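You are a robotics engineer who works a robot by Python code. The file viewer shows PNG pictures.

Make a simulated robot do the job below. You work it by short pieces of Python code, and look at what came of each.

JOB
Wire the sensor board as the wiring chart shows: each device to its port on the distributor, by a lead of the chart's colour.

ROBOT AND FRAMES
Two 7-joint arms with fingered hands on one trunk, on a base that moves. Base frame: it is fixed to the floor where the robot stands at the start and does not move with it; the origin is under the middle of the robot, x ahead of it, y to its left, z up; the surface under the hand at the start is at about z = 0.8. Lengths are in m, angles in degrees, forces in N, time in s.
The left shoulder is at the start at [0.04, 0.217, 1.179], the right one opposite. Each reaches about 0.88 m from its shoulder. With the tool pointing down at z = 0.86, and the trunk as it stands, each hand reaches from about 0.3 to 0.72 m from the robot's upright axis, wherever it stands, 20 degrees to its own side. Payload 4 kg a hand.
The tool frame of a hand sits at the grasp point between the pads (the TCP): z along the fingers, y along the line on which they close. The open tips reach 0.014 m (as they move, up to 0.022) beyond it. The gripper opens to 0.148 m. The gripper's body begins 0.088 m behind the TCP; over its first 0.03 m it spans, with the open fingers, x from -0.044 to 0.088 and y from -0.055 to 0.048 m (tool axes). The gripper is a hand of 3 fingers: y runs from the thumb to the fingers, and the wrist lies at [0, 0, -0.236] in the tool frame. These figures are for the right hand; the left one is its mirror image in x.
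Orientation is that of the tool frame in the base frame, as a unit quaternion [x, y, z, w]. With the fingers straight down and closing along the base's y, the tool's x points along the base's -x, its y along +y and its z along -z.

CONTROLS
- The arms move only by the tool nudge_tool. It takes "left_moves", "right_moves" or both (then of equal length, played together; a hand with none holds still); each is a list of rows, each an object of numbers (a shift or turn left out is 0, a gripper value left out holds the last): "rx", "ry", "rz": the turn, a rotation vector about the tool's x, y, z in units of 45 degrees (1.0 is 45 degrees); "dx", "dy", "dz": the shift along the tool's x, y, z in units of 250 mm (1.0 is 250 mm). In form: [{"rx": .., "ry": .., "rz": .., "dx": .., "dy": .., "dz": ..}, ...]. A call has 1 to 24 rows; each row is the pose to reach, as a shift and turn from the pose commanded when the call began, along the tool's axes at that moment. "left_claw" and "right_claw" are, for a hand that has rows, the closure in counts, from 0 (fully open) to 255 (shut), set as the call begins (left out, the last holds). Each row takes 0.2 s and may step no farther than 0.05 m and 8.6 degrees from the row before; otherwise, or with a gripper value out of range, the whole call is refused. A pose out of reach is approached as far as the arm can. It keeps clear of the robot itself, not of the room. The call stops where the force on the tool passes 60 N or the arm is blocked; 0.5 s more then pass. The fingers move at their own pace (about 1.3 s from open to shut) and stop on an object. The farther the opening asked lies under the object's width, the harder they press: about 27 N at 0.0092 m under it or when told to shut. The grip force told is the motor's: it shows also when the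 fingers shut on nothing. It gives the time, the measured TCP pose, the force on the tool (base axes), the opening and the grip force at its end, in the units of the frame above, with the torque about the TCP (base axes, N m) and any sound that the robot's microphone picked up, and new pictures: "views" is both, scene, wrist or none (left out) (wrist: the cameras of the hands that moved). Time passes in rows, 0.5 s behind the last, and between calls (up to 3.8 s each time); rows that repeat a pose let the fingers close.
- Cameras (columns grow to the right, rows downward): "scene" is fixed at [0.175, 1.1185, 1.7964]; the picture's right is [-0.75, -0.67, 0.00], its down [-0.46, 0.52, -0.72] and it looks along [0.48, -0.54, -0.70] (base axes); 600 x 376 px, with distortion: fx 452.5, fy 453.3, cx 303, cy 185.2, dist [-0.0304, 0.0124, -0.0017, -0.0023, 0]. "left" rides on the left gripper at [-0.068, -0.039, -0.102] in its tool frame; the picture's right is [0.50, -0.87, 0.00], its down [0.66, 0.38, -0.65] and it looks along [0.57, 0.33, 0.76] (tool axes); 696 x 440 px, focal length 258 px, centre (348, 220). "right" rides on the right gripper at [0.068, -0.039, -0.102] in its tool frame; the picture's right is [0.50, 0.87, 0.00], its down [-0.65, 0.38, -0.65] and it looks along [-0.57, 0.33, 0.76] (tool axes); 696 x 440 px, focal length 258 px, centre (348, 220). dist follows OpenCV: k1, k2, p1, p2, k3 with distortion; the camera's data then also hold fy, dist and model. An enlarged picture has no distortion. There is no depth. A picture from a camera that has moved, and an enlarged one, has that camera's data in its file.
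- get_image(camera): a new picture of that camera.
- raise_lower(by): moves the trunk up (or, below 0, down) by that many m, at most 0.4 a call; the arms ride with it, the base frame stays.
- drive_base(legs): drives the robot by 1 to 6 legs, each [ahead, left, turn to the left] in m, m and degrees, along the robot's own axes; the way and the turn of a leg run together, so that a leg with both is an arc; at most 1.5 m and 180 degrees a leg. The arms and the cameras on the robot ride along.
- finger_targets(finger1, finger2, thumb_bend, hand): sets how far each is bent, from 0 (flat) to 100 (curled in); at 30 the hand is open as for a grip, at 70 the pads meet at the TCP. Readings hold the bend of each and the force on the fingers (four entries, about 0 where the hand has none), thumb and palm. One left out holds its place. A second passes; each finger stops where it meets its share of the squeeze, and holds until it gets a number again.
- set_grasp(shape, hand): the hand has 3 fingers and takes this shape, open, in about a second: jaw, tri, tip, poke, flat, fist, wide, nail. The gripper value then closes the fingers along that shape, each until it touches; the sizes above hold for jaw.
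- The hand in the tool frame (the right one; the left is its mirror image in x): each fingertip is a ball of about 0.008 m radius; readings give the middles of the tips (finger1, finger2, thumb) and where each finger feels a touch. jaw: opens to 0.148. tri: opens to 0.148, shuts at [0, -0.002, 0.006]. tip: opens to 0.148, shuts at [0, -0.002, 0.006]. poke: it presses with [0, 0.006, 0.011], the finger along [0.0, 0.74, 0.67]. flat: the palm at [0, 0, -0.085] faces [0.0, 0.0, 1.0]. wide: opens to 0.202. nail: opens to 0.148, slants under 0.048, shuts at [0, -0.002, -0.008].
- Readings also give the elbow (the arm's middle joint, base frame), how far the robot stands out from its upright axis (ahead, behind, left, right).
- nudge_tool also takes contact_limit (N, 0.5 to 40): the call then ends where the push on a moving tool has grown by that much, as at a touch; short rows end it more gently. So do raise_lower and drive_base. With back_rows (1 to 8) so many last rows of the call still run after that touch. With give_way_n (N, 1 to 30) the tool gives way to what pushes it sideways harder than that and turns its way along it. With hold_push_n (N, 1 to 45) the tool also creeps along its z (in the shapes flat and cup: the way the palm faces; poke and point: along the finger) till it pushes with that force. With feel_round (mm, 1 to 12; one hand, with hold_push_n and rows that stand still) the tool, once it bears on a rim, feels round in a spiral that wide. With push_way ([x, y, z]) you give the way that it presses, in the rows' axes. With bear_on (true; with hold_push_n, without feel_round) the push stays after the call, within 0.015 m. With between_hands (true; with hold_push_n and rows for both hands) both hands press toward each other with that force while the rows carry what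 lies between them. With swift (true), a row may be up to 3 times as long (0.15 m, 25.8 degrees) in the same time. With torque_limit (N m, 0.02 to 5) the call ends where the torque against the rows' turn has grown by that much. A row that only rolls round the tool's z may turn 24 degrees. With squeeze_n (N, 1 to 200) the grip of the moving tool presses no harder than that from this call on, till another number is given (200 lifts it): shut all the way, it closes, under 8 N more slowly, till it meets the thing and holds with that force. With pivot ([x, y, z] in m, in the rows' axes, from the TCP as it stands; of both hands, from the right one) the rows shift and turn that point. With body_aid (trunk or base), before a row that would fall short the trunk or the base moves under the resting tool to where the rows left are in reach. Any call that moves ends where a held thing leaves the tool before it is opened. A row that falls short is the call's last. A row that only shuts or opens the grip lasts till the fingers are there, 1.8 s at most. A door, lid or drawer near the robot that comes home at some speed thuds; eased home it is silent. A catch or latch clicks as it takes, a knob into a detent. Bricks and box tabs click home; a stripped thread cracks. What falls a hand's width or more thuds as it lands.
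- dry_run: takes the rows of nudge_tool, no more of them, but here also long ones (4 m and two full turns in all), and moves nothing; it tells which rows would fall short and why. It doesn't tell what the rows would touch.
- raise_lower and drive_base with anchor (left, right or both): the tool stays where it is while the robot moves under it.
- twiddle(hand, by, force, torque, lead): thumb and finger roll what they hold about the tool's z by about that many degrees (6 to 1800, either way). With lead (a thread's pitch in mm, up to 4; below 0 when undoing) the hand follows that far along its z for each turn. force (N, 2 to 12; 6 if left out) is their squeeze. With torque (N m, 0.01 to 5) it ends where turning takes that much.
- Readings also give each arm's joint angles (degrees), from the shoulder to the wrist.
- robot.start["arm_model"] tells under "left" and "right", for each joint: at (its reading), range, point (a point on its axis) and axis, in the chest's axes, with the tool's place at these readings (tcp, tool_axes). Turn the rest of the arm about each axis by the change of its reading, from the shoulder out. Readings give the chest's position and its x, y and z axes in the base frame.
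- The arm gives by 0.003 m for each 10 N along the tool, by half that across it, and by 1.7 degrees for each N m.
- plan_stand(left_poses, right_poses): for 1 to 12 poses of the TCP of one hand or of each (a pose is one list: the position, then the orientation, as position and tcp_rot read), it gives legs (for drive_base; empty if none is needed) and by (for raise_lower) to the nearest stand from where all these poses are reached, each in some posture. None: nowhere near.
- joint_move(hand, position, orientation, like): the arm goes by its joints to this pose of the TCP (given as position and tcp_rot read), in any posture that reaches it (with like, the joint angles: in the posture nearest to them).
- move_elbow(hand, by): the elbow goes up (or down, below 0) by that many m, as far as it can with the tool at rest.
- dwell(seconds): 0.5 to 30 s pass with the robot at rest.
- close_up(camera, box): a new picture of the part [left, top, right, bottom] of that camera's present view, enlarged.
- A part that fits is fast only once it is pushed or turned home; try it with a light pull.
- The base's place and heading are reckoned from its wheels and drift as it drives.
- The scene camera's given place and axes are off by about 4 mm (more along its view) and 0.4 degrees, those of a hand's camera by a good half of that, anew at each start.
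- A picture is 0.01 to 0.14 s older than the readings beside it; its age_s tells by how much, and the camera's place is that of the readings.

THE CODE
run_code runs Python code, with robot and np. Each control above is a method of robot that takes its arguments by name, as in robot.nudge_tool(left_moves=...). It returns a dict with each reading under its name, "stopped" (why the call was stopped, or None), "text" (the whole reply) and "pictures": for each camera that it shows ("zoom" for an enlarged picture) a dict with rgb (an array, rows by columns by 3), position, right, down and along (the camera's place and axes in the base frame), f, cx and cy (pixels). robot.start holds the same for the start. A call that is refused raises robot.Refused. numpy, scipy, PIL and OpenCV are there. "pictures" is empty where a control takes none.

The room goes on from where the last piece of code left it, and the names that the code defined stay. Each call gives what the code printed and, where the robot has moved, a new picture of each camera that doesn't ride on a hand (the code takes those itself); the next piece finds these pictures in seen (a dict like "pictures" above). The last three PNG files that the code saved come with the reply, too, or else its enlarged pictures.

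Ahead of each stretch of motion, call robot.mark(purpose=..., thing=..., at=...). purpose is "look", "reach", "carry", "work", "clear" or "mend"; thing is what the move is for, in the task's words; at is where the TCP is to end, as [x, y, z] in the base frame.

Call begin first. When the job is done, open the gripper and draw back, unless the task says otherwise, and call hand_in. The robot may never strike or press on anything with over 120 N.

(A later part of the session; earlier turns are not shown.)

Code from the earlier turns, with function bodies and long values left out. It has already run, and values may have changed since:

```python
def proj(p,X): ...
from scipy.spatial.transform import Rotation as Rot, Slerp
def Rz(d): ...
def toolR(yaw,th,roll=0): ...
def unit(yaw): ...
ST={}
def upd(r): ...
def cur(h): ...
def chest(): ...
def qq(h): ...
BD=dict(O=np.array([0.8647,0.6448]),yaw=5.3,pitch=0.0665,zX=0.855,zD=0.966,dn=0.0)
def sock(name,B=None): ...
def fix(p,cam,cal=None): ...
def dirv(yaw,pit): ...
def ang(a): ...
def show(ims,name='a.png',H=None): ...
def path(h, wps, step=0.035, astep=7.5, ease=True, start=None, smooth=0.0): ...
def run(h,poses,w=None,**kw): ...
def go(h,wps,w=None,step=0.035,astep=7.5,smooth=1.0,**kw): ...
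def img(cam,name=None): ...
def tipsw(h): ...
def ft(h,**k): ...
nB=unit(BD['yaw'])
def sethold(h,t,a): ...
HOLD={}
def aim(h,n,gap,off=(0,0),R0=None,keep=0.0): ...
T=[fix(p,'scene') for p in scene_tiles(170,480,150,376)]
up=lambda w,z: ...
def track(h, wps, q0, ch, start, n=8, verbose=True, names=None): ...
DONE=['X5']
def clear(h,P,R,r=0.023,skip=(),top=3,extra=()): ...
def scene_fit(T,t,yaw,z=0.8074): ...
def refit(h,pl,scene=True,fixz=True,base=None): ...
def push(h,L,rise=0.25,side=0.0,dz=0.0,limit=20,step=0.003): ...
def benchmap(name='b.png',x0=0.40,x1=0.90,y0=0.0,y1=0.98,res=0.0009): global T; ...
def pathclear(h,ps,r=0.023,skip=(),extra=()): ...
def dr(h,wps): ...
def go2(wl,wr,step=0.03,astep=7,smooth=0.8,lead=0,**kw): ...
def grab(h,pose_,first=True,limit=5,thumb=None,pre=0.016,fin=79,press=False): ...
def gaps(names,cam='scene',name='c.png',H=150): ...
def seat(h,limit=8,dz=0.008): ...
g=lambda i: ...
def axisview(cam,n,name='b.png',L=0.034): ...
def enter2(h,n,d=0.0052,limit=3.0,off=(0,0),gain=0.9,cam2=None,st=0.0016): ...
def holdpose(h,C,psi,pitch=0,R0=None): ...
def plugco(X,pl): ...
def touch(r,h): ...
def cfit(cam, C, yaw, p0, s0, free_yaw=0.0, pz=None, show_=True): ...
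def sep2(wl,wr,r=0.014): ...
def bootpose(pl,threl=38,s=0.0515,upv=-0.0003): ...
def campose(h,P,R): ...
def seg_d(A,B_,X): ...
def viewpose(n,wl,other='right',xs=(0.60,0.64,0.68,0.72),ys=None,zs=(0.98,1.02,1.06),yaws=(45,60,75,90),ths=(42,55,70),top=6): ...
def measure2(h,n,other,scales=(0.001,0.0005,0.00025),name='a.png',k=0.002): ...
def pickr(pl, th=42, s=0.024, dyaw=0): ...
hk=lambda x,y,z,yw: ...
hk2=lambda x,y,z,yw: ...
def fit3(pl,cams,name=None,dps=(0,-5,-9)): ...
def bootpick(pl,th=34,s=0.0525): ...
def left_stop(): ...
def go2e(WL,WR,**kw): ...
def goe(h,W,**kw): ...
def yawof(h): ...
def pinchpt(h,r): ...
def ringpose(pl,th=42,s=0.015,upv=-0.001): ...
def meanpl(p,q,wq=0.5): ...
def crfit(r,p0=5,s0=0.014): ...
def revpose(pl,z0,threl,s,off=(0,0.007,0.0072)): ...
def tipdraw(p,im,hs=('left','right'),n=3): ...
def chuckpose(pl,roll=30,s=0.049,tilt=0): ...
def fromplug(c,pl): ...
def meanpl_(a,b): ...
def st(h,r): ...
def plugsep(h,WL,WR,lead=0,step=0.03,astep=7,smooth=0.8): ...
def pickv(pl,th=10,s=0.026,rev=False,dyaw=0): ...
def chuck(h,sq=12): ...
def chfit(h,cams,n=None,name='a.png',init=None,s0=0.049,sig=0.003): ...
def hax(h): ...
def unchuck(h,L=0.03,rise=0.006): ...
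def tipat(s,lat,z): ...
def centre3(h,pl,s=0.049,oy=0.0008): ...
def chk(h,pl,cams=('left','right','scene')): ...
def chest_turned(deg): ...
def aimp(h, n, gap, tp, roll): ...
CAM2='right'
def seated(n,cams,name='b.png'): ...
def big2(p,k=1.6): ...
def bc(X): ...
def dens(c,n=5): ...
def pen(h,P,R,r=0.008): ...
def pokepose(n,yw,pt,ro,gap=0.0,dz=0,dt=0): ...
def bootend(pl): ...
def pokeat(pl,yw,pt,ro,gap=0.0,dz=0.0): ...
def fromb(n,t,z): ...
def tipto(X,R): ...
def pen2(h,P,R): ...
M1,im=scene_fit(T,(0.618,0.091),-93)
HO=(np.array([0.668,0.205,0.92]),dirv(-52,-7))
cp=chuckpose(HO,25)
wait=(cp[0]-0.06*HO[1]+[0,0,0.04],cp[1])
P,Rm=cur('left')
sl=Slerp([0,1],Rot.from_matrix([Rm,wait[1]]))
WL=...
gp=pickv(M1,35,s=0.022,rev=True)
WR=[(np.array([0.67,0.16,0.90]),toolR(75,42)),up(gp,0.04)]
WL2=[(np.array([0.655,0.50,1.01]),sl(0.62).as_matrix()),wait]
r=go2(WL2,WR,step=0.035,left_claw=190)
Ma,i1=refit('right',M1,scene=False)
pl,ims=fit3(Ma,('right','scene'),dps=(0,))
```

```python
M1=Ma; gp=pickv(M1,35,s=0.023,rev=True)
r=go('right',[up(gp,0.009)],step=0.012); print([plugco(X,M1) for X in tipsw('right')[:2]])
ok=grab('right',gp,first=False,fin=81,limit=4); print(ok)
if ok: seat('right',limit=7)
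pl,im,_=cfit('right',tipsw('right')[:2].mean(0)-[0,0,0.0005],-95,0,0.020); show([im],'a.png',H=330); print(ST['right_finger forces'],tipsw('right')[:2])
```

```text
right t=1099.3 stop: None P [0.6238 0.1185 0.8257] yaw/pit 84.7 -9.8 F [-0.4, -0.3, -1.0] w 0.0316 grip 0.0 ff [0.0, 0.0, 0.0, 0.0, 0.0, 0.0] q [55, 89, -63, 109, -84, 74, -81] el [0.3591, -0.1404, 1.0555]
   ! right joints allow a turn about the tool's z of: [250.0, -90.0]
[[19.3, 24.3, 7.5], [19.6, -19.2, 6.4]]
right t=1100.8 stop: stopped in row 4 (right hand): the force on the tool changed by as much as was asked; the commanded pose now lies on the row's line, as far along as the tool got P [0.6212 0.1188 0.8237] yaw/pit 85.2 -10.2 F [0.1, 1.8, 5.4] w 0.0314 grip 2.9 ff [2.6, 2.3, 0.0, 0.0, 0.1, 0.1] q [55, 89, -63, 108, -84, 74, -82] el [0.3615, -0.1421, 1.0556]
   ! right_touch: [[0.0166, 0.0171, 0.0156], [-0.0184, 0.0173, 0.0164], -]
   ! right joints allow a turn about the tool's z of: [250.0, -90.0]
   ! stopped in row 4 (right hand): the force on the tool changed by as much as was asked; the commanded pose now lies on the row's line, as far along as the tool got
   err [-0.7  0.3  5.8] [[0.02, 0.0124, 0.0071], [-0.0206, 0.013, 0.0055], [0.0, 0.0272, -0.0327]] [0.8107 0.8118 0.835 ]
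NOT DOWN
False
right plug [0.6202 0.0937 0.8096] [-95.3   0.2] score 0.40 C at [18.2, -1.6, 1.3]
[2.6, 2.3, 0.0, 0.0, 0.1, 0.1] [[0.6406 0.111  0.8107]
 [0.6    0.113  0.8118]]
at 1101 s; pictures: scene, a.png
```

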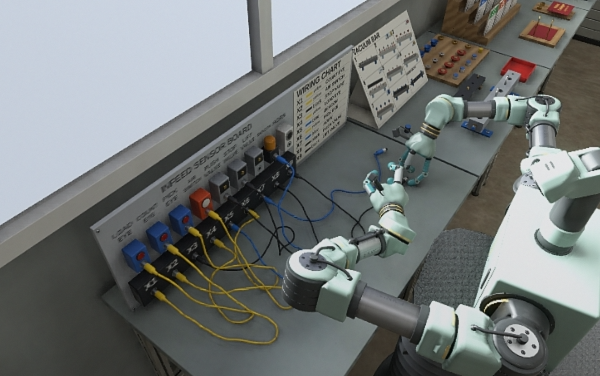

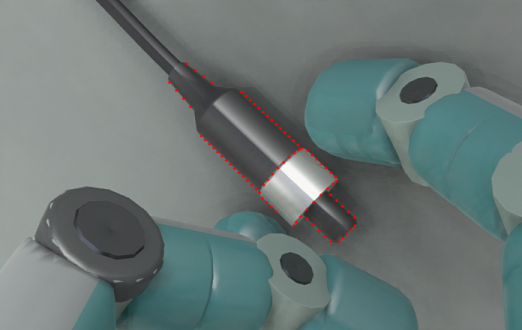

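```python
r=ft('right',finger1=69,finger2=69); t=np.array(ST['right_fingertips'])
if abs(t[0,0]+t[1,0])<0.008:
    r=ft('right',finger1=81,finger2=81)
    z=tipsw('right')[:2,2].mean()
    if z>0.812:
        P,Rm=cur('right'); r=go('right',[(P+[0,0,-min(0.007,z-0.8085)],Rm)],step=0.003,contact_limit=7)
pl,im,_=cfit('right',tipsw('right')[:2].mean(0)-[0,0,0.0005],-95,0,0.019); show([im],'a.png',H=330); print(ST['right_finger forces'],tipsw('right')[:2])
```

```text
right t=1102.0 P [0.621  0.1187 0.8192] F [-0.6, -0.5, 1.9] ff [2.7, 2.5, 0.0, 0.0, 0.1, 0.1] grip 2.1 tips [[0.0127, 0.005, 0.0099], [-0.0138, 0.0045, 0.009], [0.0, 0.0272, -0.0327]] [65.0, 65.0, 98.0] z [0.8081 0.8093 0.8305] ['right_touch: [[0.008, 0.0048, 0.0115], [-0.0081, 0.005, 0.0113], -]']
right t=1103.1 P [0.6211 0.1188 0.8188] F [1.4, -0.4, -0.4] ff [5.2, 5.5, 0.0, 0.0, 0.1, 0.0] grip 5.6 tips [[0.0138, 0.0041, 0.0098], [-0.0127, 0.0031, 0.0078], [0.0, 0.0272, -0.0327]] [65.0, 66.0, 97.0] z [0.8083 0.8107 0.8301] ['right_touch: [[0.0085, 0.0046, 0.0098], [-0.0066, 0.0039, 0.01], -]']
right plug [0.6204 0.0985 0.808 ] [-95.3  -0. ] score 0.36 C at [22.3, -0.7, 1.0]
[5.2, 5.5, 0.0, 0.0, 0.1, 0.0] [[0.635  0.1199 0.8083]
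 [0.6086 0.1218 0.8107]]
at 1103 s; pictures: scene, a.png
```

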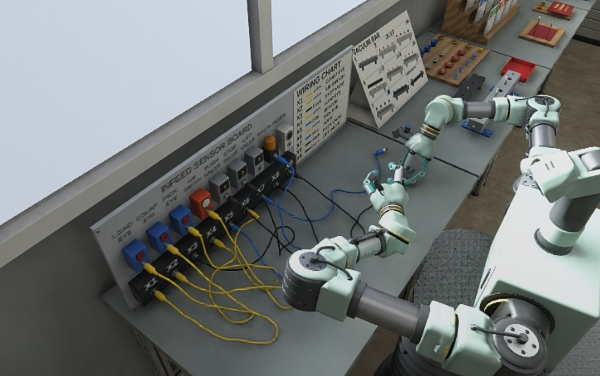

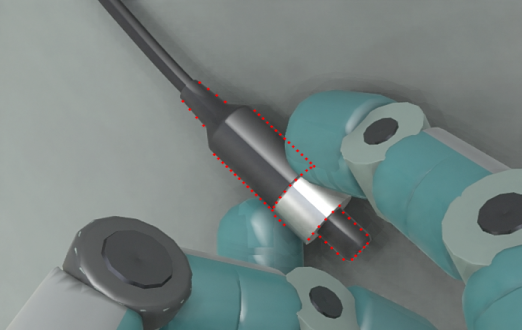

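```python
r=ft('right',finger1=82,finger2=82); seat('right',limit=7)
pl,im,_=cfit('right',tipsw('right')[:2].mean(0)-[0,0,0.0005],-95,0,0.021); print(ST['right_finger forces'])
if min(ST['right_finger forces'][:2])>5.5:
    sethold('right',pl[0],dirv(-95,0))
    wh=holdpose('right',HO[0],-52,-7); P,Rm=cur('right')
    W=[(P+[0.004,0.004,0.04],Rm),wh]; print(wh[0],min(sep2(cur('left'),w,0.026) for w in path('right',W,0.025,7,smooth=1)),pathclear('right',path('right',W,0.03,7.5,smooth=1)))
    if dr('right',W):
        robot.mark(purpose='carry',thing='black plug to the left hand',at=list(wh[0]))
        r=go('right',W,step=0.022,astep=7); st('right',r)
        P,Rm=cur('right'); pl=(P+Rm@HOLD['right'][0],Rm@HOLD['right'][1])
        plB,im,_=cfit('right',pinchpt('right',r),-52,-7,0.021)
        A=fix(img('left'),'left'); B=fix(img('right'),'right'); show([g(A['rgb']),g(B['rgb'])],'b.png'); show([im],'a.png',H=280)
```

```text
right t=1103.9 P [0.6211 0.1188 0.8189] F [0.4, 1.0, -0.4] ff [6.1, 6.6, 0.0, 0.0, 0.1, 0.0] grip 7.0 tips [[0.0138, 0.0041, 0.0098], [-0.012, 0.0009, 0.0059], [0.0, 0.0272, -0.0327]] [65.0, 68.0, 100.0] z [0.8084 0.8136 0.8302] ['right_touch: [[0.0088, 0.0035, 0.0092], [-0.0063, 0.0025, 0.0081], -]']
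right t=1105.0 stop: None P [0.621  0.1183 0.817 ] yaw/pit 85.1 -10.2 F [-1.0, -0.7, 3.8] w 0.0348 grip 8.3 ff [9.6, 7.7, 0.0, 0.0, 0.0, 0.1] q [54, 88, -63, 108, -84, 73, -81] el [0.3615, -0.1421, 1.0556]
   ! right_touch: [[0.0088, 0.0036, 0.012], [-0.0073, 0.0023, 0.007], -]
   ! right joints allow a turn about the tool's z of: [250.0, -90.0]
    [[0.0139, 0.0021, 0.0089], [-0.012, 0.0009, 0.0059]] [0.8085 0.8117]
right plug [0.6195 0.098  0.8079] [-94.6  -4.7] score 0.30 C at [23.4, 0.8, -0.3]
[9.6, 7.7, 0.0, 0.0, 0.0, 0.1]
[0.656  0.2199 0.9315] 0.07548225823305535 [('f11-bench', 27), ('f21-bench', 27), ('wrist2-plate', 119)]
every row is in reach
right t=1107.5 stop: None P [0.6559 0.2206 0.9297] yaw/pit 127.9 -3.1 F [0.6, 0.3, 0.4] w 0.0348 grip 6.2 ff [6.3, 6.6, 0.0, 0.1, 0.1, 0.0] q [80, 59, -66, 84, -99, 128, -126] el [0.5116, -0.0403, 1.0413]
   ! right_touch: [[0.0081, 0.0036, 0.0097], [-0.0059, 0.002, 0.0073], -]
   ! right joints allow a turn about the tool's z of: [310.0, -40.0]
right ff [6.3, 6.6, 0.0, 0.1, 0.1, 0.0] grip 6.2 F [0.6, 0.3, 0.4] tips [[0.0132, 0.0033, 0.0079], [-0.012, 0.0009, 0.0059], [0.0, 0.0272, -0.0327]] [66.0, 68.0, 100.0] ['right_touch: [[0.0081, 0.0036, 0.0097], [-0.0059, 0.002, 0.0073], -]'] None
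right plug [0.6676 0.2051 0.9181] [-52.8  -5.1] score 0.52 C at [23.7, 1.1, -0.7]
at 1108 s; pictures: scene, b.png, a.png
```

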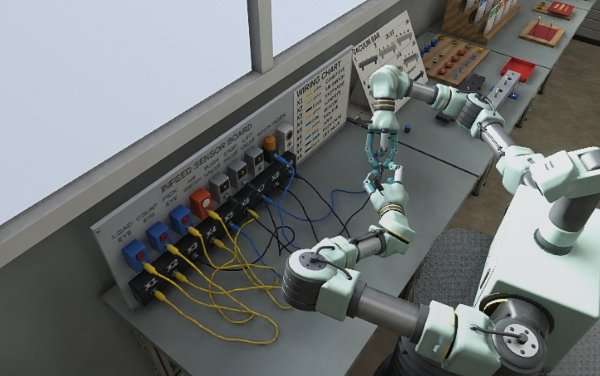

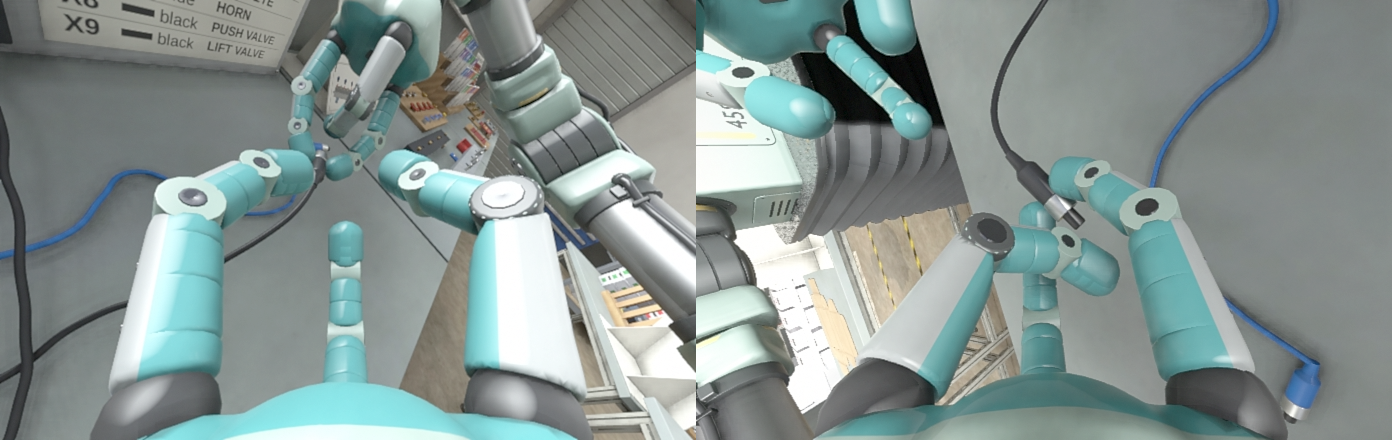

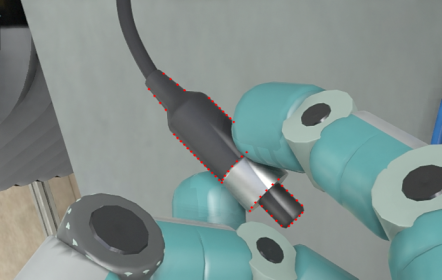

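```python
pl=plB; sethold('right',*pl); cp=chuckpose(pl,25,s=0.0495); print(sep2(cp,cur('right'),0.026))
robot.mark(purpose='reach',thing='boot of the black plug for the LIFT VALVE',at=list(cp[0]))
r=go('left',[(cp[0]-0.025*pl[1]+[0,0,0.005],cp[1]),cp],step=0.016,astep=5); print(ST['right_finger forces'],plugco(tipsw('left').mean(0),pl))
pl2=chk('left',pl)
```

```text
0.01777067184808019
left t=1109.4 stop: None P [0.6344 0.2491 0.9235] yaw/pit -74.4 35.2 F [0.5, 0.0, -0.2] w 0.0377 grip 0.0 ff [0.0, 0.0, 0.1, 0.0, 0.0, 0.0] q [86, 3, -109, 112, -7, -52, -84] el [0.4911, 0.7043, 1.0284]
   ! right_touch: [[0.0081, 0.0036, 0.0095], [-0.0061, 0.0026, 0.0068], -]
   ! left joints allow a turn about the tool's z of: [120.0, -190.0]
[6.2, 6.6, 0.0, 0.0, 0.0, 0.0] [50.0, 0.1, 1.4]
plug [0.6662 0.205  0.916 ] [-53.8  -6.6] score 1.23 centre [49.5, 0.4, 2.2]
at 1110 s; pictures: scene, a.png
```

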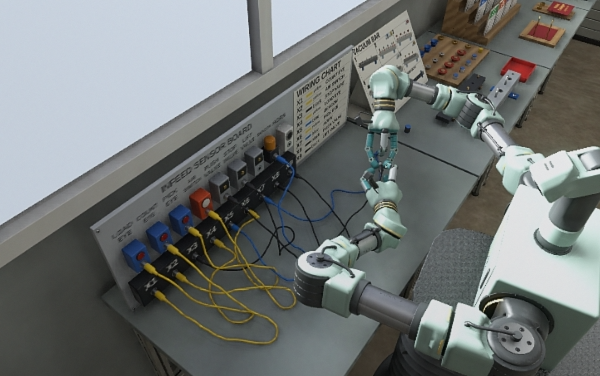

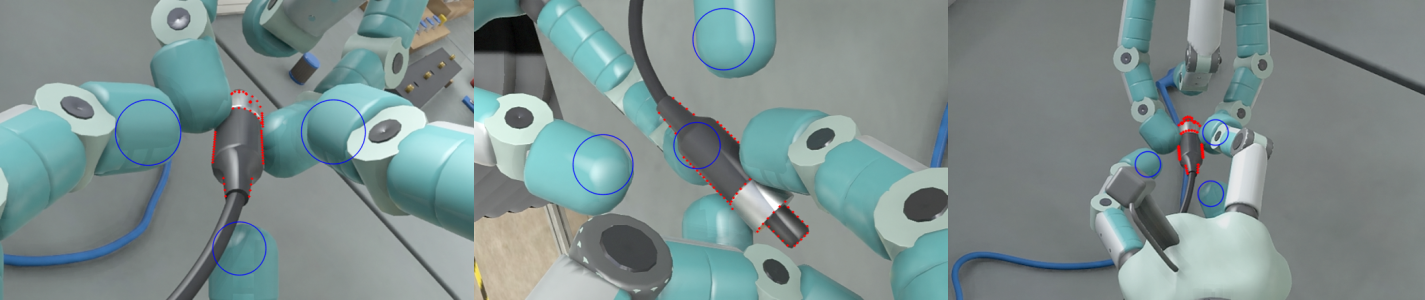

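```python
centre3('left',pl2,s=0.0488,oy=0.0004)
ok=chuck('left'); print(ok,ST['right_finger forces'])
if ok:
    r=ft('right',finger1=61,finger2=61); st('left',r)
    pl=chfit('left',('left','right','scene'))
```

```text
shift [ 0.  -0.5 -2.6]
left t=1110.5 stop: None P [0.6346 0.2482 0.9205] yaw/pit -74.5 35.2 F [-0.5, -0.2, -0.6] w 0.0377 grip 0.1 ff [0.1, 0.1, 0.0, 0.0, 0.0, 0.0] q [86, 3, -109, 112, -7, -52, -84] el [0.4899, 0.7029, 1.0235]
   ! right_touch: [[0.0082, 0.0039, 0.0103], [-0.006, 0.0024, 0.007], -]
   ! left joints allow a turn about the tool's z of: [120.0, -190.0]
centre [48.3, 0.1, -0.7]
left ff [3.3, 5.2, 0.0, 0.0, 4.1, 0.2] grip 7.2 F [-1.7, 0.6, -0.1] tips [[-0.0097, 0.0057, 0.0055], [0.0077, 0.0037, 0.0046], [-0.0002, -0.0096, 0.0057]] [69.0, 70.0, 68.0] ['left_touch: [[-0.0044, 0.0027, 0.0054], [0.0042, 0.0039, 0.0111], [-0.0018, -0.0051, 0.0082]]', 'right_touch: [[0.0086, 0.0039, 0.0099], [-0.006, 0.0037, 0.008], -]'] None
False [7.0, 6.5, 0.1, 0.1, 0.1, 0.0]
at 1112 s; pictures: scene
```

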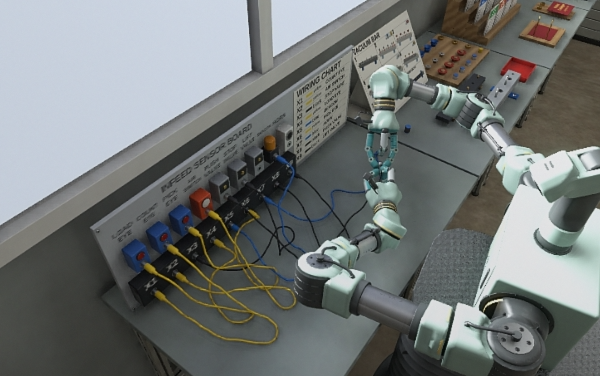

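```python
r=upd(robot.dwell(seconds=0.5)); st('left',r); ff=ST['left_finger forces']
if min(ff[0],ff[1],ff[4])>4:
    r=ft('right',finger1=61,finger2=61); st('left',r)
    pl=chfit('left',('left','right','scene'))
```

```text
left ff [6.3, 9.1, 0.0, 0.0, 8.2, 0.0] grip 11.0 F [-1.2, 0.3, -0.7] tips [[-0.0097, 0.0057, 0.0055], [0.0078, 0.0049, 0.0051], [-0.0003, -0.009, 0.0049]] [69.0, 70.0, 69.0] ['left_touch: [[-0.0059, 0.003, 0.0083], [0.0047, 0.0044, 0.0128], [-0.0009, -0.0044, 0.0077]]', 'right_touch: [[0.0082, 0.0039, 0.0095], [-0.0061, 0.0031, 0.0073], -]'] None
right t=1114.1 P [0.6554 0.219  0.9301] F [0.6, 0.4, 0.0] ff [0.0, 0.0, 0.0, 0.0, 0.0, 0.0] grip 0.0 tips [[0.0212, 0.0124, 0.005], [-0.0206, 0.0119, 0.0052], [0.0, 0.0272, -0.0327]] [61.0, 61.0, 99.0] z [0.918  0.9184 0.9363] ['left_touch: [[-0.0061, 0.0017, 0.0084], [0.0035, 0.0027, 0.0104], [-0.0011, -0.0036, 0.0071]]']
left ff [6.6, 6.2, 0.1, 0.0, 7.7, 0.1] grip 8.5 F [-0.3, -0.8, 0.7] tips [[-0.0098, 0.0049, 0.0049], [0.0078, 0.0049, 0.0051], [-0.0003, -0.0082, 0.0036]] [69.0, 70.0, 69.0] ['left_touch: [[-0.0061, 0.0017, 0.0084], [0.0035, 0.0027, 0.0104], [-0.0011, -0.0036, 0.0071]]'] None

plug [0.668  0.2034 0.9208] [-54.7  -0. ] scores [1.26 1.26 1.26 1.26] C at [51.1, -0.2, -0.7] tilt in tool [-0.3 -5.3]
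at 1114 s; pictures: scene, a.png
```

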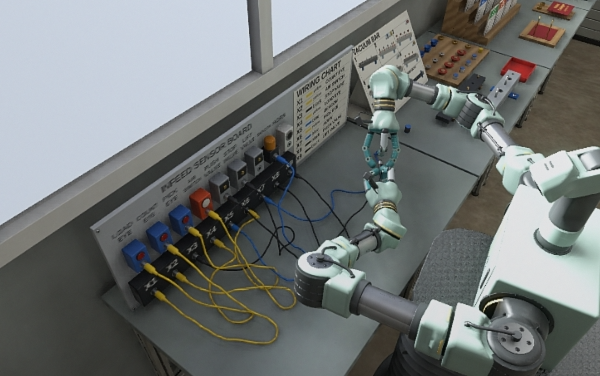

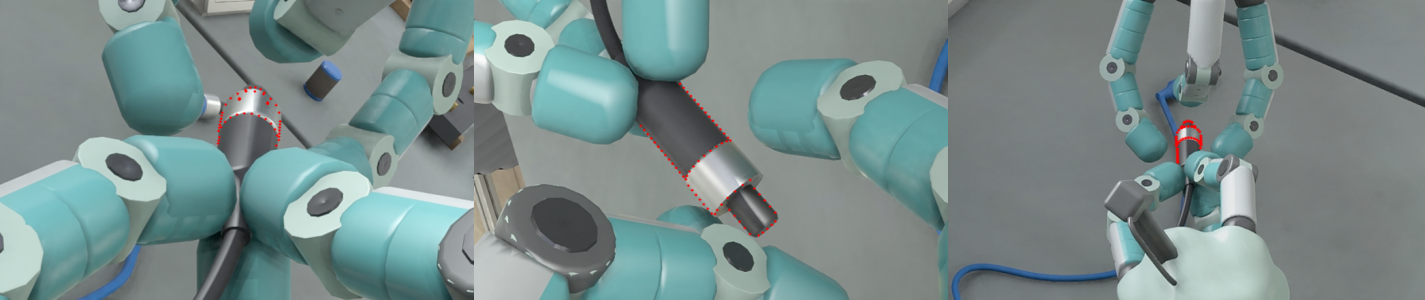

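```python
print(cur('left'),cur('right'))
```

```text
(array([0.6348, 0.248 , 0.9207]), array([[-0.7428,  0.2903,  0.6033],
       [-0.519 ,  0.3196, -0.7928],
       [-0.423 , -0.902 , -0.0868]])) (array([0.6554, 0.219 , 0.9301]), array([[ 0.7902,  0.4551, -0.4104],
       [ 0.6128, -0.5904,  0.5252],
       [-0.0033, -0.6665, -0.7455]]))
at 1114 s; pictures: none, as the robot has not moved
```

```python
ps=[img(c) for c in ('scene','left','right')]
from PIL import Image
for p,nm in zip(ps,('s','l','r')):
    im=Image.fromarray(p['rgb']); 
    if nm=='s': im=im.resize((1200,752),Image.LANCZOS)
    im.save(nm+'.png')
print(HOLD, DONE, sock('D7'), sock('D9'), CAM2)
```

```text
{'right': (array([-0.0003,  0.0222, -0.0044]), array([-0.0131,  0.8001, -0.5998])), 'left': (array([-0.0015, -0.0047,  0.0554]), array([-0.0059, -0.0928,  0.9957]))} ['X5', 'X7', 'X8', 'D8', 'X6', 'D6', 'X3', 'X4', 'D3', 'X2', 'D4', 'D5', 'D1', 'X1', 'D2', 'X9'] [0.8655 0.5066 0.9702] [0.8766 0.3751 0.9702] right
at 1114 s; pictures: s.png, l.png, r.png
```

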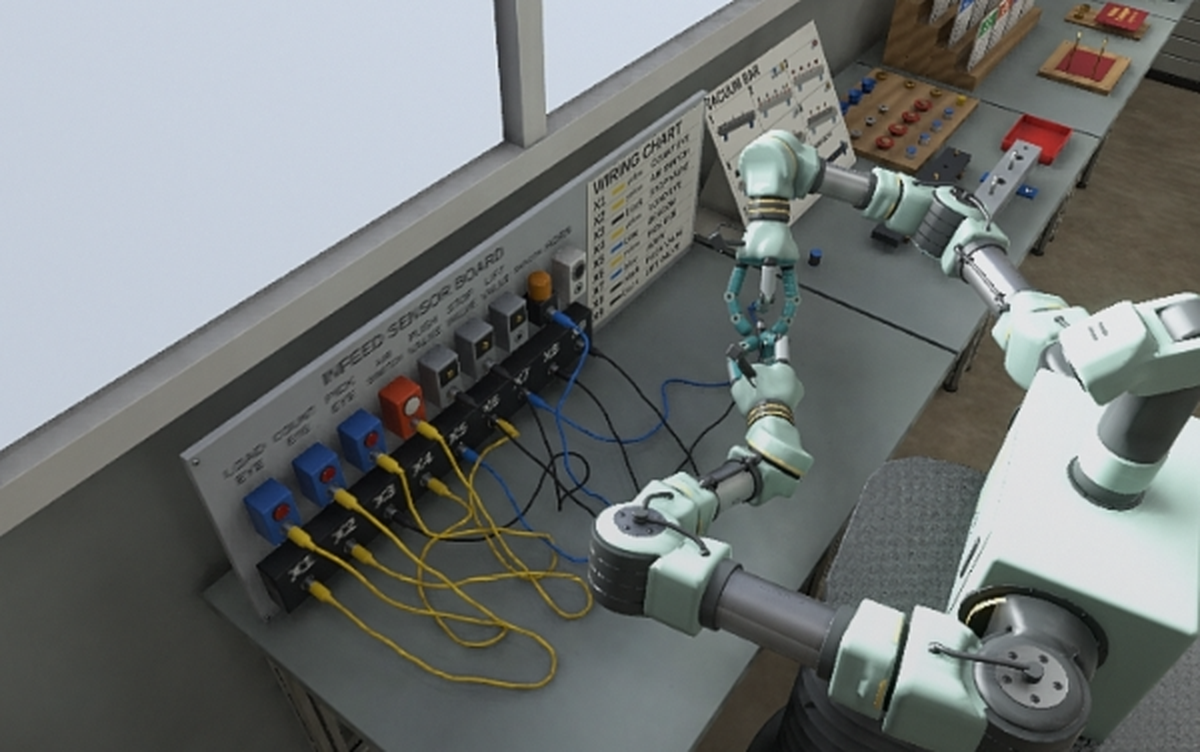

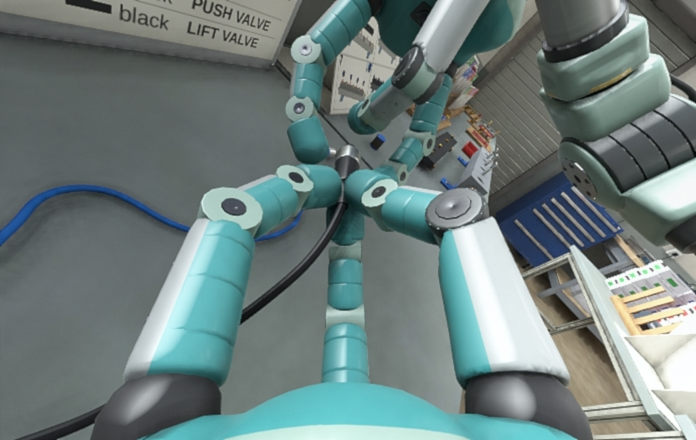

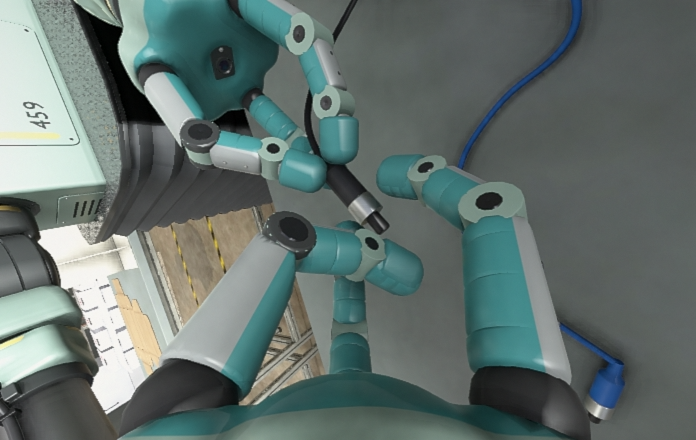

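```python
# fit C2 now from the right camera (free picture)
C2=(np.array([0.748,0.012,0.8074]),unit(-105))
C2,ims=refit('right',C2,scene=False); show(ims,'b.png',H=300)
wl=aim('left','D7',0.012,R0=toolR(BD['yaw'],90)@Rz(0)); print(wl[0], clear('left',*wl))
out=viewpose('D7',wl,xs=(0.66,0.70,0.74),zs=(0.98,1.02,1.06),yaws=(45,60,75,90,110),ths=(42,55,70),top=10)
print(qq('left'),qq('right'))
```

```text
plug [0.7497 0.0192 0.8074] yaw -105.8 score 0.49 moved [1.7 7.2 0. ]
[0.7982 0.4997 0.9706] ['f20-plugD8 32', 'f10-plugD6 34', 'th0-dev7 47']
0.299 0.74 0.367 0.98 45 42 0.06 100 [186.  33.] [-0.12 -0.21  0.11]
0.315 0.74 0.367 1.02 45 42 0.064 105 [236.  49.] [-0.12 -0.21  0.15]
0.323 0.74 0.367 0.98 45 55 0.059 98 [242.  54.] [-0.14 -0.22  0.1 ]
0.327 0.74 0.367 1.02 60 70 0.064 94 [354.  48.] [-0.13 -0.24  0.12]
0.329 0.74 0.327 0.98 45 42 0.099 122 [165.  51.] [-0.13 -0.25  0.11]
0.33 0.74 0.367 1.06 60 55 0.08 111 [340.  37.] [-0.12 -0.22  0.18]
0.335 0.74 0.367 1.06 45 42 0.079 117 [273.  61.] [-0.12 -0.21  0.19]
0.336 0.74 0.367 1.02 45 55 0.063 102 [283.  70.] [-0.14 -0.22  0.14]
0.343 0.74 0.367 1.06 60 70 0.078 109 [385.  68.] [-0.13 -0.24  0.16]
0.344 0.74 0.327 1.02 45 42 0.102 122 [212.  63.] [-0.13 -0.25  0.15]
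[  85.6    3.3 -108.7  111.6   -7.3  -51.9  -83.8] [  80.5   59.3  -66.3   83.9  -99.4  127.7 -126.5]
at 1114 s; pictures: b.png
```

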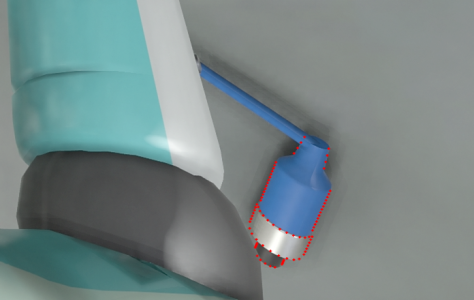

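```python
PL,RL=cur('left'); PR,RR=cur('right')
vr=(np.array([0.72,0.345,0.99]),toolR(50,56))
c=campose('right',*vr); print([np.round(proj(c,sock('D7')-nB*s)) for s in (0,0.045)])
WR=[(PR+0.03*pl[1]+[0,0,0.012],RR),(np.array([0.70,0.20,0.98]),toolR(95,50)),vr]
wl=aim('left','D7',0.012,R0=toolR(BD['yaw'],90)@Rz(0))
WL=[(np.array([0.62,0.29,0.95]),toolR(-45,90)@Rz(20)),(np.array([0.66,0.43,1.0]),toolR(-18,90)@Rz(8)),(wl[0]-0.05*nB+[0,0,0.015],wl[1]),wl]
for lead in (-1,-2,-3):
    print(lead,plugsep('left',WL,WR,lead=lead)); 
    try: go2(WL,WR,lead=lead,test=True)
    except AssertionError as e: print('long',e)
dr('left',WL); dr('right',WR)
track('left',WL,qq('left'),chest(),cur('left')); track('right',WR,qq('right'),chest(),cur('right'))
```

```text
[array([252.,  25.]), array([253.,  76.])]
-1 [6, 21, 47, 71, 96, 123, 144, 154, 159, 161, 158, 157, 153, 158, 167]
rows 15 hands apart 0.032 [('f20-plugD8', 32), ('f10-plugD6', 34), ('f22-bench', 72), ('palm-bench', 81)] [('wrist2-plate', 109), ('f10-plugD8', 125), ('f11-bench', 127), ('cam-plate', 133)]
-2 [6, 14, 25, 47, 71, 96, 113, 123, 130, 135, 137, 134, 133, 141, 158, 167]
rows 16 hands apart 0.032 [('f20-plugD8', 32), ('f10-plugD6', 34), ('f22-bench', 72), ('palm-bench', 81)] [('wrist2-plate', 109), ('f10-plugD8', 125), ('f11-bench', 127), ('cam-plate', 133)]
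-3 [6, 14, 16, 24, 44, 67, 83, 91, 99, 106, 111, 113, 110, 121, 141, 158, 167]
rows 17 hands apart 0.032 [('f20-plugD8', 32), ('f10-plugD6', 34), ('f22-bench', 72), ('palm-bench', 81)] [('wrist2-plate', 109), ('f10-plugD8', 125), ('f11-bench', 127), ('cam-plate', 133)]
every row is in reach
every row is in reach
   0 [81, 9, -104, 122, -3, -67, -82] err 0.000 margin 22 el [0.48 0.73 1.  ]
   1 [75, 18, -88, 132, 18, -98, -75] err 0.000 margin 12 el [0.45 0.78 0.97]
   2 [71, 12, -78, 114, 26, -110, -68] err 0.000 margin 14 el [0.46 0.74 0.95]
   3 [74, 11, -82, 103, 21, -97, -69] err 0.000 margin 31 el [0.47 0.74 0.96]
   0 [85, 58, -71, 76, -103, 134, -136] err 0.000 margin 30 el [ 0.52 -0.04  1.05]
   1 [72, 67, -50, 87, -88, 106, -91] err 0.000 margin 33 el [ 0.48 -0.08  1.03]
   2 [69, 58, -50, 125, -132, 75, 6] err 0.000 margin 19 el [ 0.51 -0.04  1.  ]
at 1114 s; pictures: scene
```

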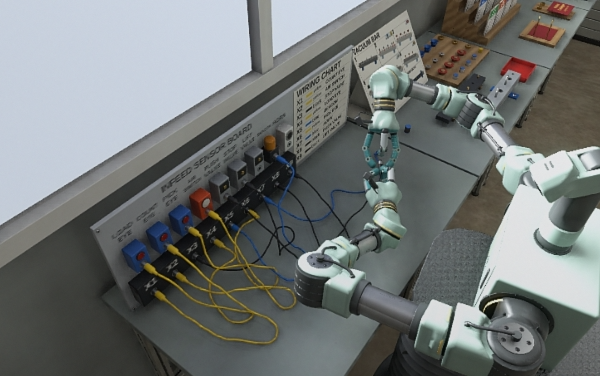

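```python
out=viewpose('D7',wl,xs=(0.68,0.72),ys=(0.16,0.20,0.24),zs=(0.96,0.99,1.02),yaws=(55,65,75,85),ths=(42,50,60,70),top=14)
gp=pickv(C2,35,s=0.023,rev=True); print(gp[0],ang(gp[1][:,2]))
```

```text
0.428 0.72 0.24 1.02 55 50 0.185 163 [216.  31.] [-0.15 -0.34  0.15]
0.429 0.72 0.24 0.96 55 60 0.184 143 [210.  29.] [-0.16 -0.35  0.07]
0.435 0.72 0.24 0.99 55 60 0.182 173 [237.  41.] [-0.16 -0.35  0.1 ]
0.438 0.72 0.24 1.02 65 70 0.184 163 [317.  32.] [-0.15 -0.36  0.12]
0.443 0.72 0.24 1.02 55 60 0.183 174 [262.  52.] [-0.16 -0.35  0.13]
0.443 0.72 0.24 0.96 55 70 0.183 139 [257.  51.] [-0.17 -0.36  0.06]
0.448 0.72 0.24 0.99 55 70 0.18 169 [280.  62.] [-0.17 -0.36  0.09]
0.454 0.72 0.2 0.99 55 50 0.223 166 [174.  28.] [-0.15 -0.38  0.12]
0.455 0.72 0.24 1.02 55 70 0.182 174 [301.  73.] [-0.17 -0.36  0.12]
0.462 0.72 0.2 1.02 55 50 0.225 166 [202.  38.] [-0.15 -0.38  0.15]
0.464 0.72 0.2 0.96 55 60 0.224 143 [202.  39.] [-0.16 -0.39  0.07]
0.469 0.72 0.2 0.99 55 60 0.222 173 [227.  49.] [-0.16 -0.39  0.1 ]
0.473 0.72 0.2 1.02 65 70 0.224 167 [306.  37.] [-0.15 -0.4   0.12]
0.477 0.72 0.2 1.02 55 60 0.223 177 [250.  59.] [-0.16 -0.39  0.13]
[0.7568 0.0443 0.8179] (np.float64(74.24788244168786), np.float64(-55.0))
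at 1114 s; pictures: none, as the robot has not moved
```

```python
vr=(np.array([0.725,0.27,1.0]),toolR(55,58))
c=campose('right',*vr); print([np.round(proj(c,sock('D7')-nB*s)) for s in (0,0.045)])
WR=[(PR+0.03*pl[1]+[0,0,0.012],RR),(np.array([0.705,0.20,0.98]),toolR(95,50)),vr]
WL=[(np.array([0.62,0.29,0.95]),toolR(-45,90)@Rz(20)),(np.array([0.66,0.43,1.0]),toolR(-18,90)@Rz(8)),(wl[0]-0.05*nB+[0,0,0.015],wl[1]),wl]
print(plugsep('left',WL,WR,lead=-2))
robot.mark(purpose='carry',thing='black lead from X9 to the LIFT VALVE',at=[float(v) for v in wl[0]])
r=go2(WL,WR,lead=-2)
st('left',r); print(ST['left_elbow'] if 'left_elbow' in ST else '')
CAM2='right'
pl=chfit('left',('left','right'),n='D7',init=hax('left'))
```

```text
[array([246.,  39.]), array([244.,  82.])]
[6, 14, 25, 47, 71, 95, 116, 132, 148, 161, 172, 179, 193, 210, 223, 230]
rows 16 hands apart 0.032 [('f20-plugD8', 32), ('f10-plugD6', 34), ('f22-bench', 72), ('palm-bench', 81)] [('wrist2-plate', 109), ('f11-bench', 127), ('cam-plate', 129), ('f21-bench', 136)]
left t=1117.7 stop: None P [0.7986 0.4991 0.9696] yaw/pit 4.5 39.6 F [-0.3, -0.4, -1.1] w 0.0055 grip 8.4 ff [7.3, 6.3, 0.1, 0.0, 8.2, 0.1] q [73, 10, -82, 103, 21, -98, -69] el [0.4645, 0.7426, 0.9656]
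right t=1117.7 stop: None P [0.7262 0.2731 1.0005] yaw/pit 55.3 12.9 F [0.4, 1.7, -0.1] w 0.0319 grip 0.0 ff [0.0, 0.0, 0.1, 0.0, 0.1, 0.1] q [63, 71, -43, 119, -108, 64, -14] el [0.4507, -0.0981, 1.0214]
   ! left_touch: [[-0.0063, 0.0029, 0.008], [0.003, 0.0035, 0.0099], [-0.0014, -0.0033, 0.007]]
   ! left joints allow a turn about the tool's z of: [170.0, -150.0]
   ! right joints allow a turn about the tool's z of: [230.0, -160.0]
left ff [7.3, 6.3, 0.1, 0.0, 8.2, 0.1] grip 8.4 F [-0.3, -0.4, -1.1] tips [[-0.0104, 0.0049, 0.0047], [0.0065, 0.0047, 0.004], [-0.0003, -0.0082, 0.0036]] [69.0, 70.0, 69.0] ['left_touch: [[-0.0063, 0.0029, 0.008], [0.003, 0.0035, 0.0099], [-0.0014, -0.0033, 0.007]]'] None
[0.4645, 0.7426, 0.9656]
left shift [ 0.2 -0.1  0.8] right shift [-0.4  0.3  0.5] 
plug [0.853  0.5057 0.9706] [6.2 2.1] scores [0.75 0.75 0.75 0.75] C at [50.7, 0.5, 0.0] tilt in tool [-1.8 -7.5]
   rel [-12.5   0.2   0.4   1.3   2.1]
at 1118 s; pictures: scene, a.png
```

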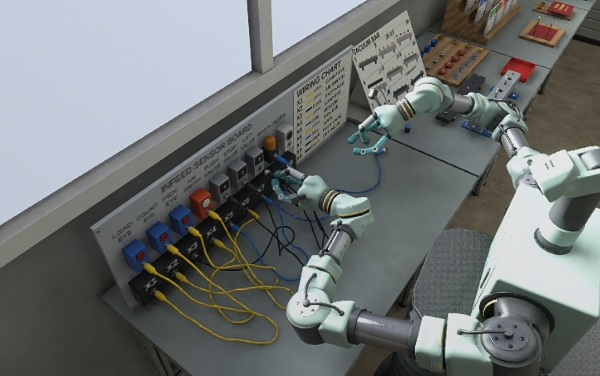

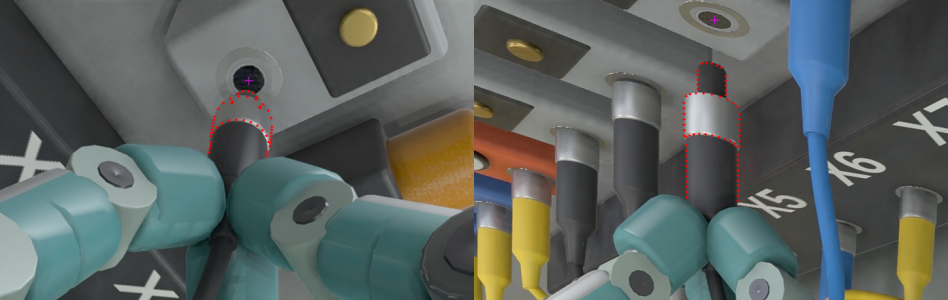

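```python
w=aim('left','D7',0.0035,keep=0.7)
robot.mark(purpose='carry',thing='black lead into the LIFT VALVE socket',at=[float(v) for v in aim('left','D7',-0.01)[0]])
r=go('left',[w],step=0.007,astep=4)
pl=chfit('left',('left','right'),n='D7',init=hax('left'))
show([axisview('left','D7',None),axisview('right','D7',None)],'b.png',H=260)
```

```text
left t=1118.7 stop: None P [0.809  0.5007 0.9716] yaw/pit 3.8 37.9 F [0.3, 0.5, -0.6] w 0.0051 grip 8.6 ff [7.3, 5.7, 0.1, 0.1, 7.3, 0.0] q [75, 11, -82, 101, 23, -95, -70] el [0.4665, 0.7433, 0.9733]
   ! left_touch: [[-0.0057, 0.0018, 0.0074], [0.0031, 0.003, 0.0089], [-0.0012, -0.0027, 0.007]]
   ! left joints allow a turn about the tool's z of: [160.0, -150.0]
ring not found 0.27 [-0.0002  0.0028  0.0014]
left shift [0. 0. 0.] right shift [-0.4  0.3  0.5] 
plug [0.863  0.5065 0.9708] [4.6 0. ] scores [0.73 0.73 0.73 0.73] C at [49.7, -0.5, -1.0] tilt in tool [-1.  -7.1]
   rel [-2.5  0.1  0.6 -0.3  0. ]
at 1119 s; pictures: scene, a.png, b.png
```

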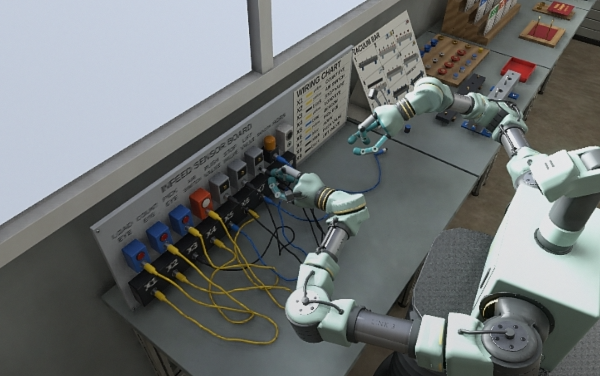

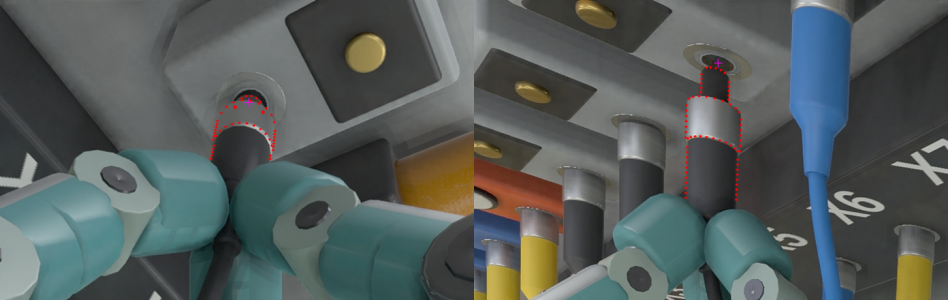

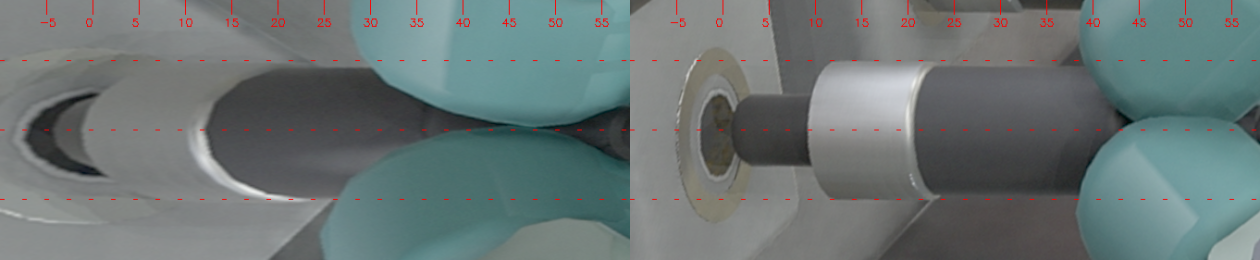

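```python
r=enter2('left','D7',d=0.0045,limit=3.5,st=0.0022)
```

```text
left t=1120.2 stop: None P [0.8141 0.5007 0.9722] yaw/pit 3.8 38.2 F [-3.8, -0.1, 0.6] w 0.005 grip 12.1 ff [9.5, 8.0, 0.0, 0.0, 9.4, 0.1] q [75, 10, -82, 100, 22, -93, -71] el [0.466, 0.7432, 0.9733]
   ! left_touch: [[-0.0071, 0.0017, 0.0098], [0.0028, 0.0038, 0.01], [-0.0002, -0.0059, 0.0108]]
   ! left joints allow a turn about the tool's z of: [160.0, -160.0]
   rel [ 2.6 -0.4  1.4 -0.3  0.3] F [-3.8  0.2  0.6] [[-0.0105, 0.0052, 0.0048], [0.0065, 0.0047, 0.004]]
at 1120 s; pictures: scene, a.png
```

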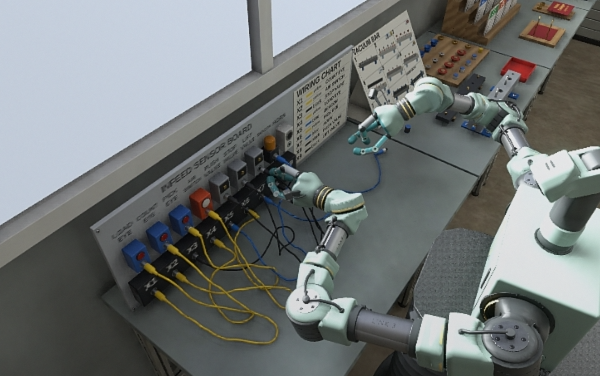

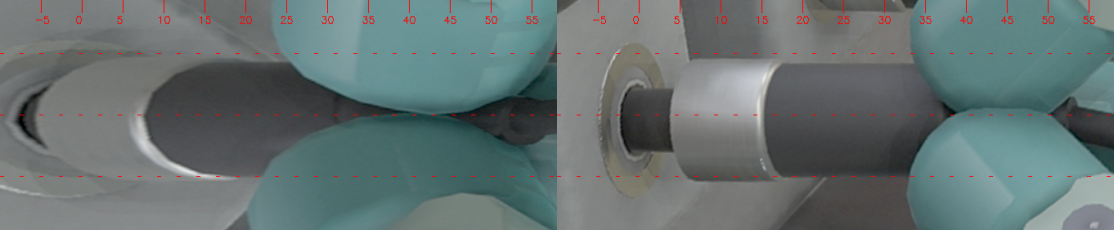

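```python
robot.mark(purpose='work',thing='push the black plug home in the LIFT VALVE',at=[float(v) for v in cur('left')[0]+0.012*nB])
r=push('left',0.019,rise=0,limit=18)
print([l for l in r['text'].split('\n') if 'sound' in l.lower() or 'snap' in l.lower()])
show([axisview('left','D7',None),axisview('right','D7',None)],'b.png',H=260)
```

```text
left t=1122.2 stop: stopped in row 7 (left hand): the force on the tool changed by as much as was asked; the commanded pose now lies on the row's line, as far along as the tool got P [0.8225 0.5015 0.9721] yaw/pit 3.9 38.3 F [-6.4, 0.9, 1.8] w 0.0055 grip 11.8 ff [12.1, 10.3, 0.0, 0.0, 14.7, 0.0] q [75, 10, -82, 97, 22, -91, -71] el [0.4713, 0.7413, 0.9753]
   ! left_touch: [[-0.0078, 0.0032, 0.0111], [0.003, 0.0046, 0.0095], [-0.0012, -0.0074, 0.0123]]
   ! left joints allow a turn about the tool's z of: [160.0, -150.0]
   ! heard: snap
   ! stopped in row 7 (left hand): the force on the tool changed by as much as was asked; the commanded pose now lies on the row's line, as far along as the tool got
   F(n,t,z) [-6.3  1.4  1.8] [[-0.0097, 0.0062, 0.005], [0.0065, 0.0047, 0.004]]
['heard: snap']
at 1122 s; pictures: scene, b.png
```

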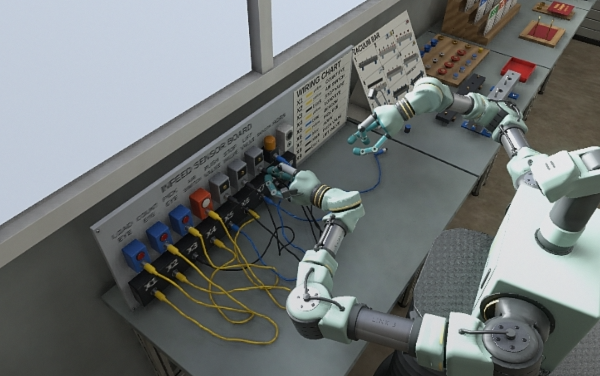

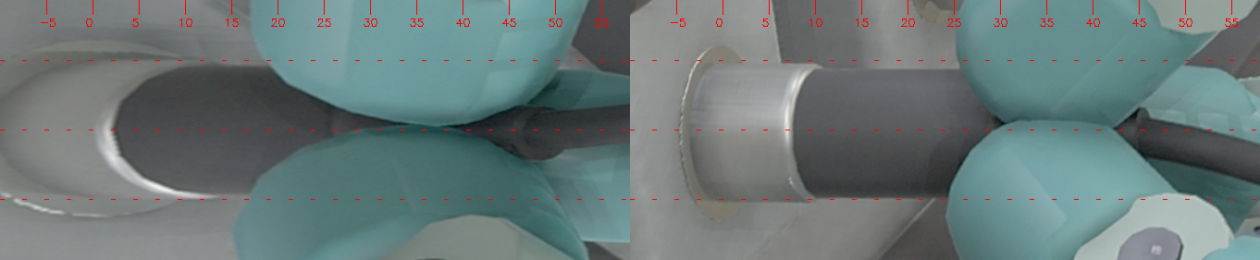

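```python
DONE.append('D7')
robot.mark(purpose='clear',thing='black plug in the LIFT VALVE',at=[float(v) for v in cur('left')[0]-0.03*nB+[0,0,0.01]])
r=unchuck('left',0.03,0.010)
gaps(['D7','D6','D5','D8'],'right','c.png',H=200)
for n in ('D7','D6'): seated(n,('left','right'),name='b.png')
ps=[img(c) for c in ('left','right')]
show([p['rgb'] for p in ps],'a.png',H=440)
```

```text
left ff [0.0, 0.1, 0.0, 0.1, 0.0, 0.0] grip 0.0 F [-0.7, 0.2, 0.8] tips [[-0.0244, 0.0137, 0.0055], [0.0236, 0.0145, 0.0065], [0.0005, -0.0268, 0.0052]] [60.0, 60.0, 60.0] [] None
D7 nose [11.3  0.6 -1. ] yaw,pitch [ 0.3 -0.3] boot [-38.7   0.4  -0.8] 0.76
D6 nose [10.  -0.9 -0.2] yaw,pitch [-5.7  3. ] boot [-39.7   4.1  -2.8] 0.62
at 1124 s; pictures: scene, c.png, b.png, a.png
```

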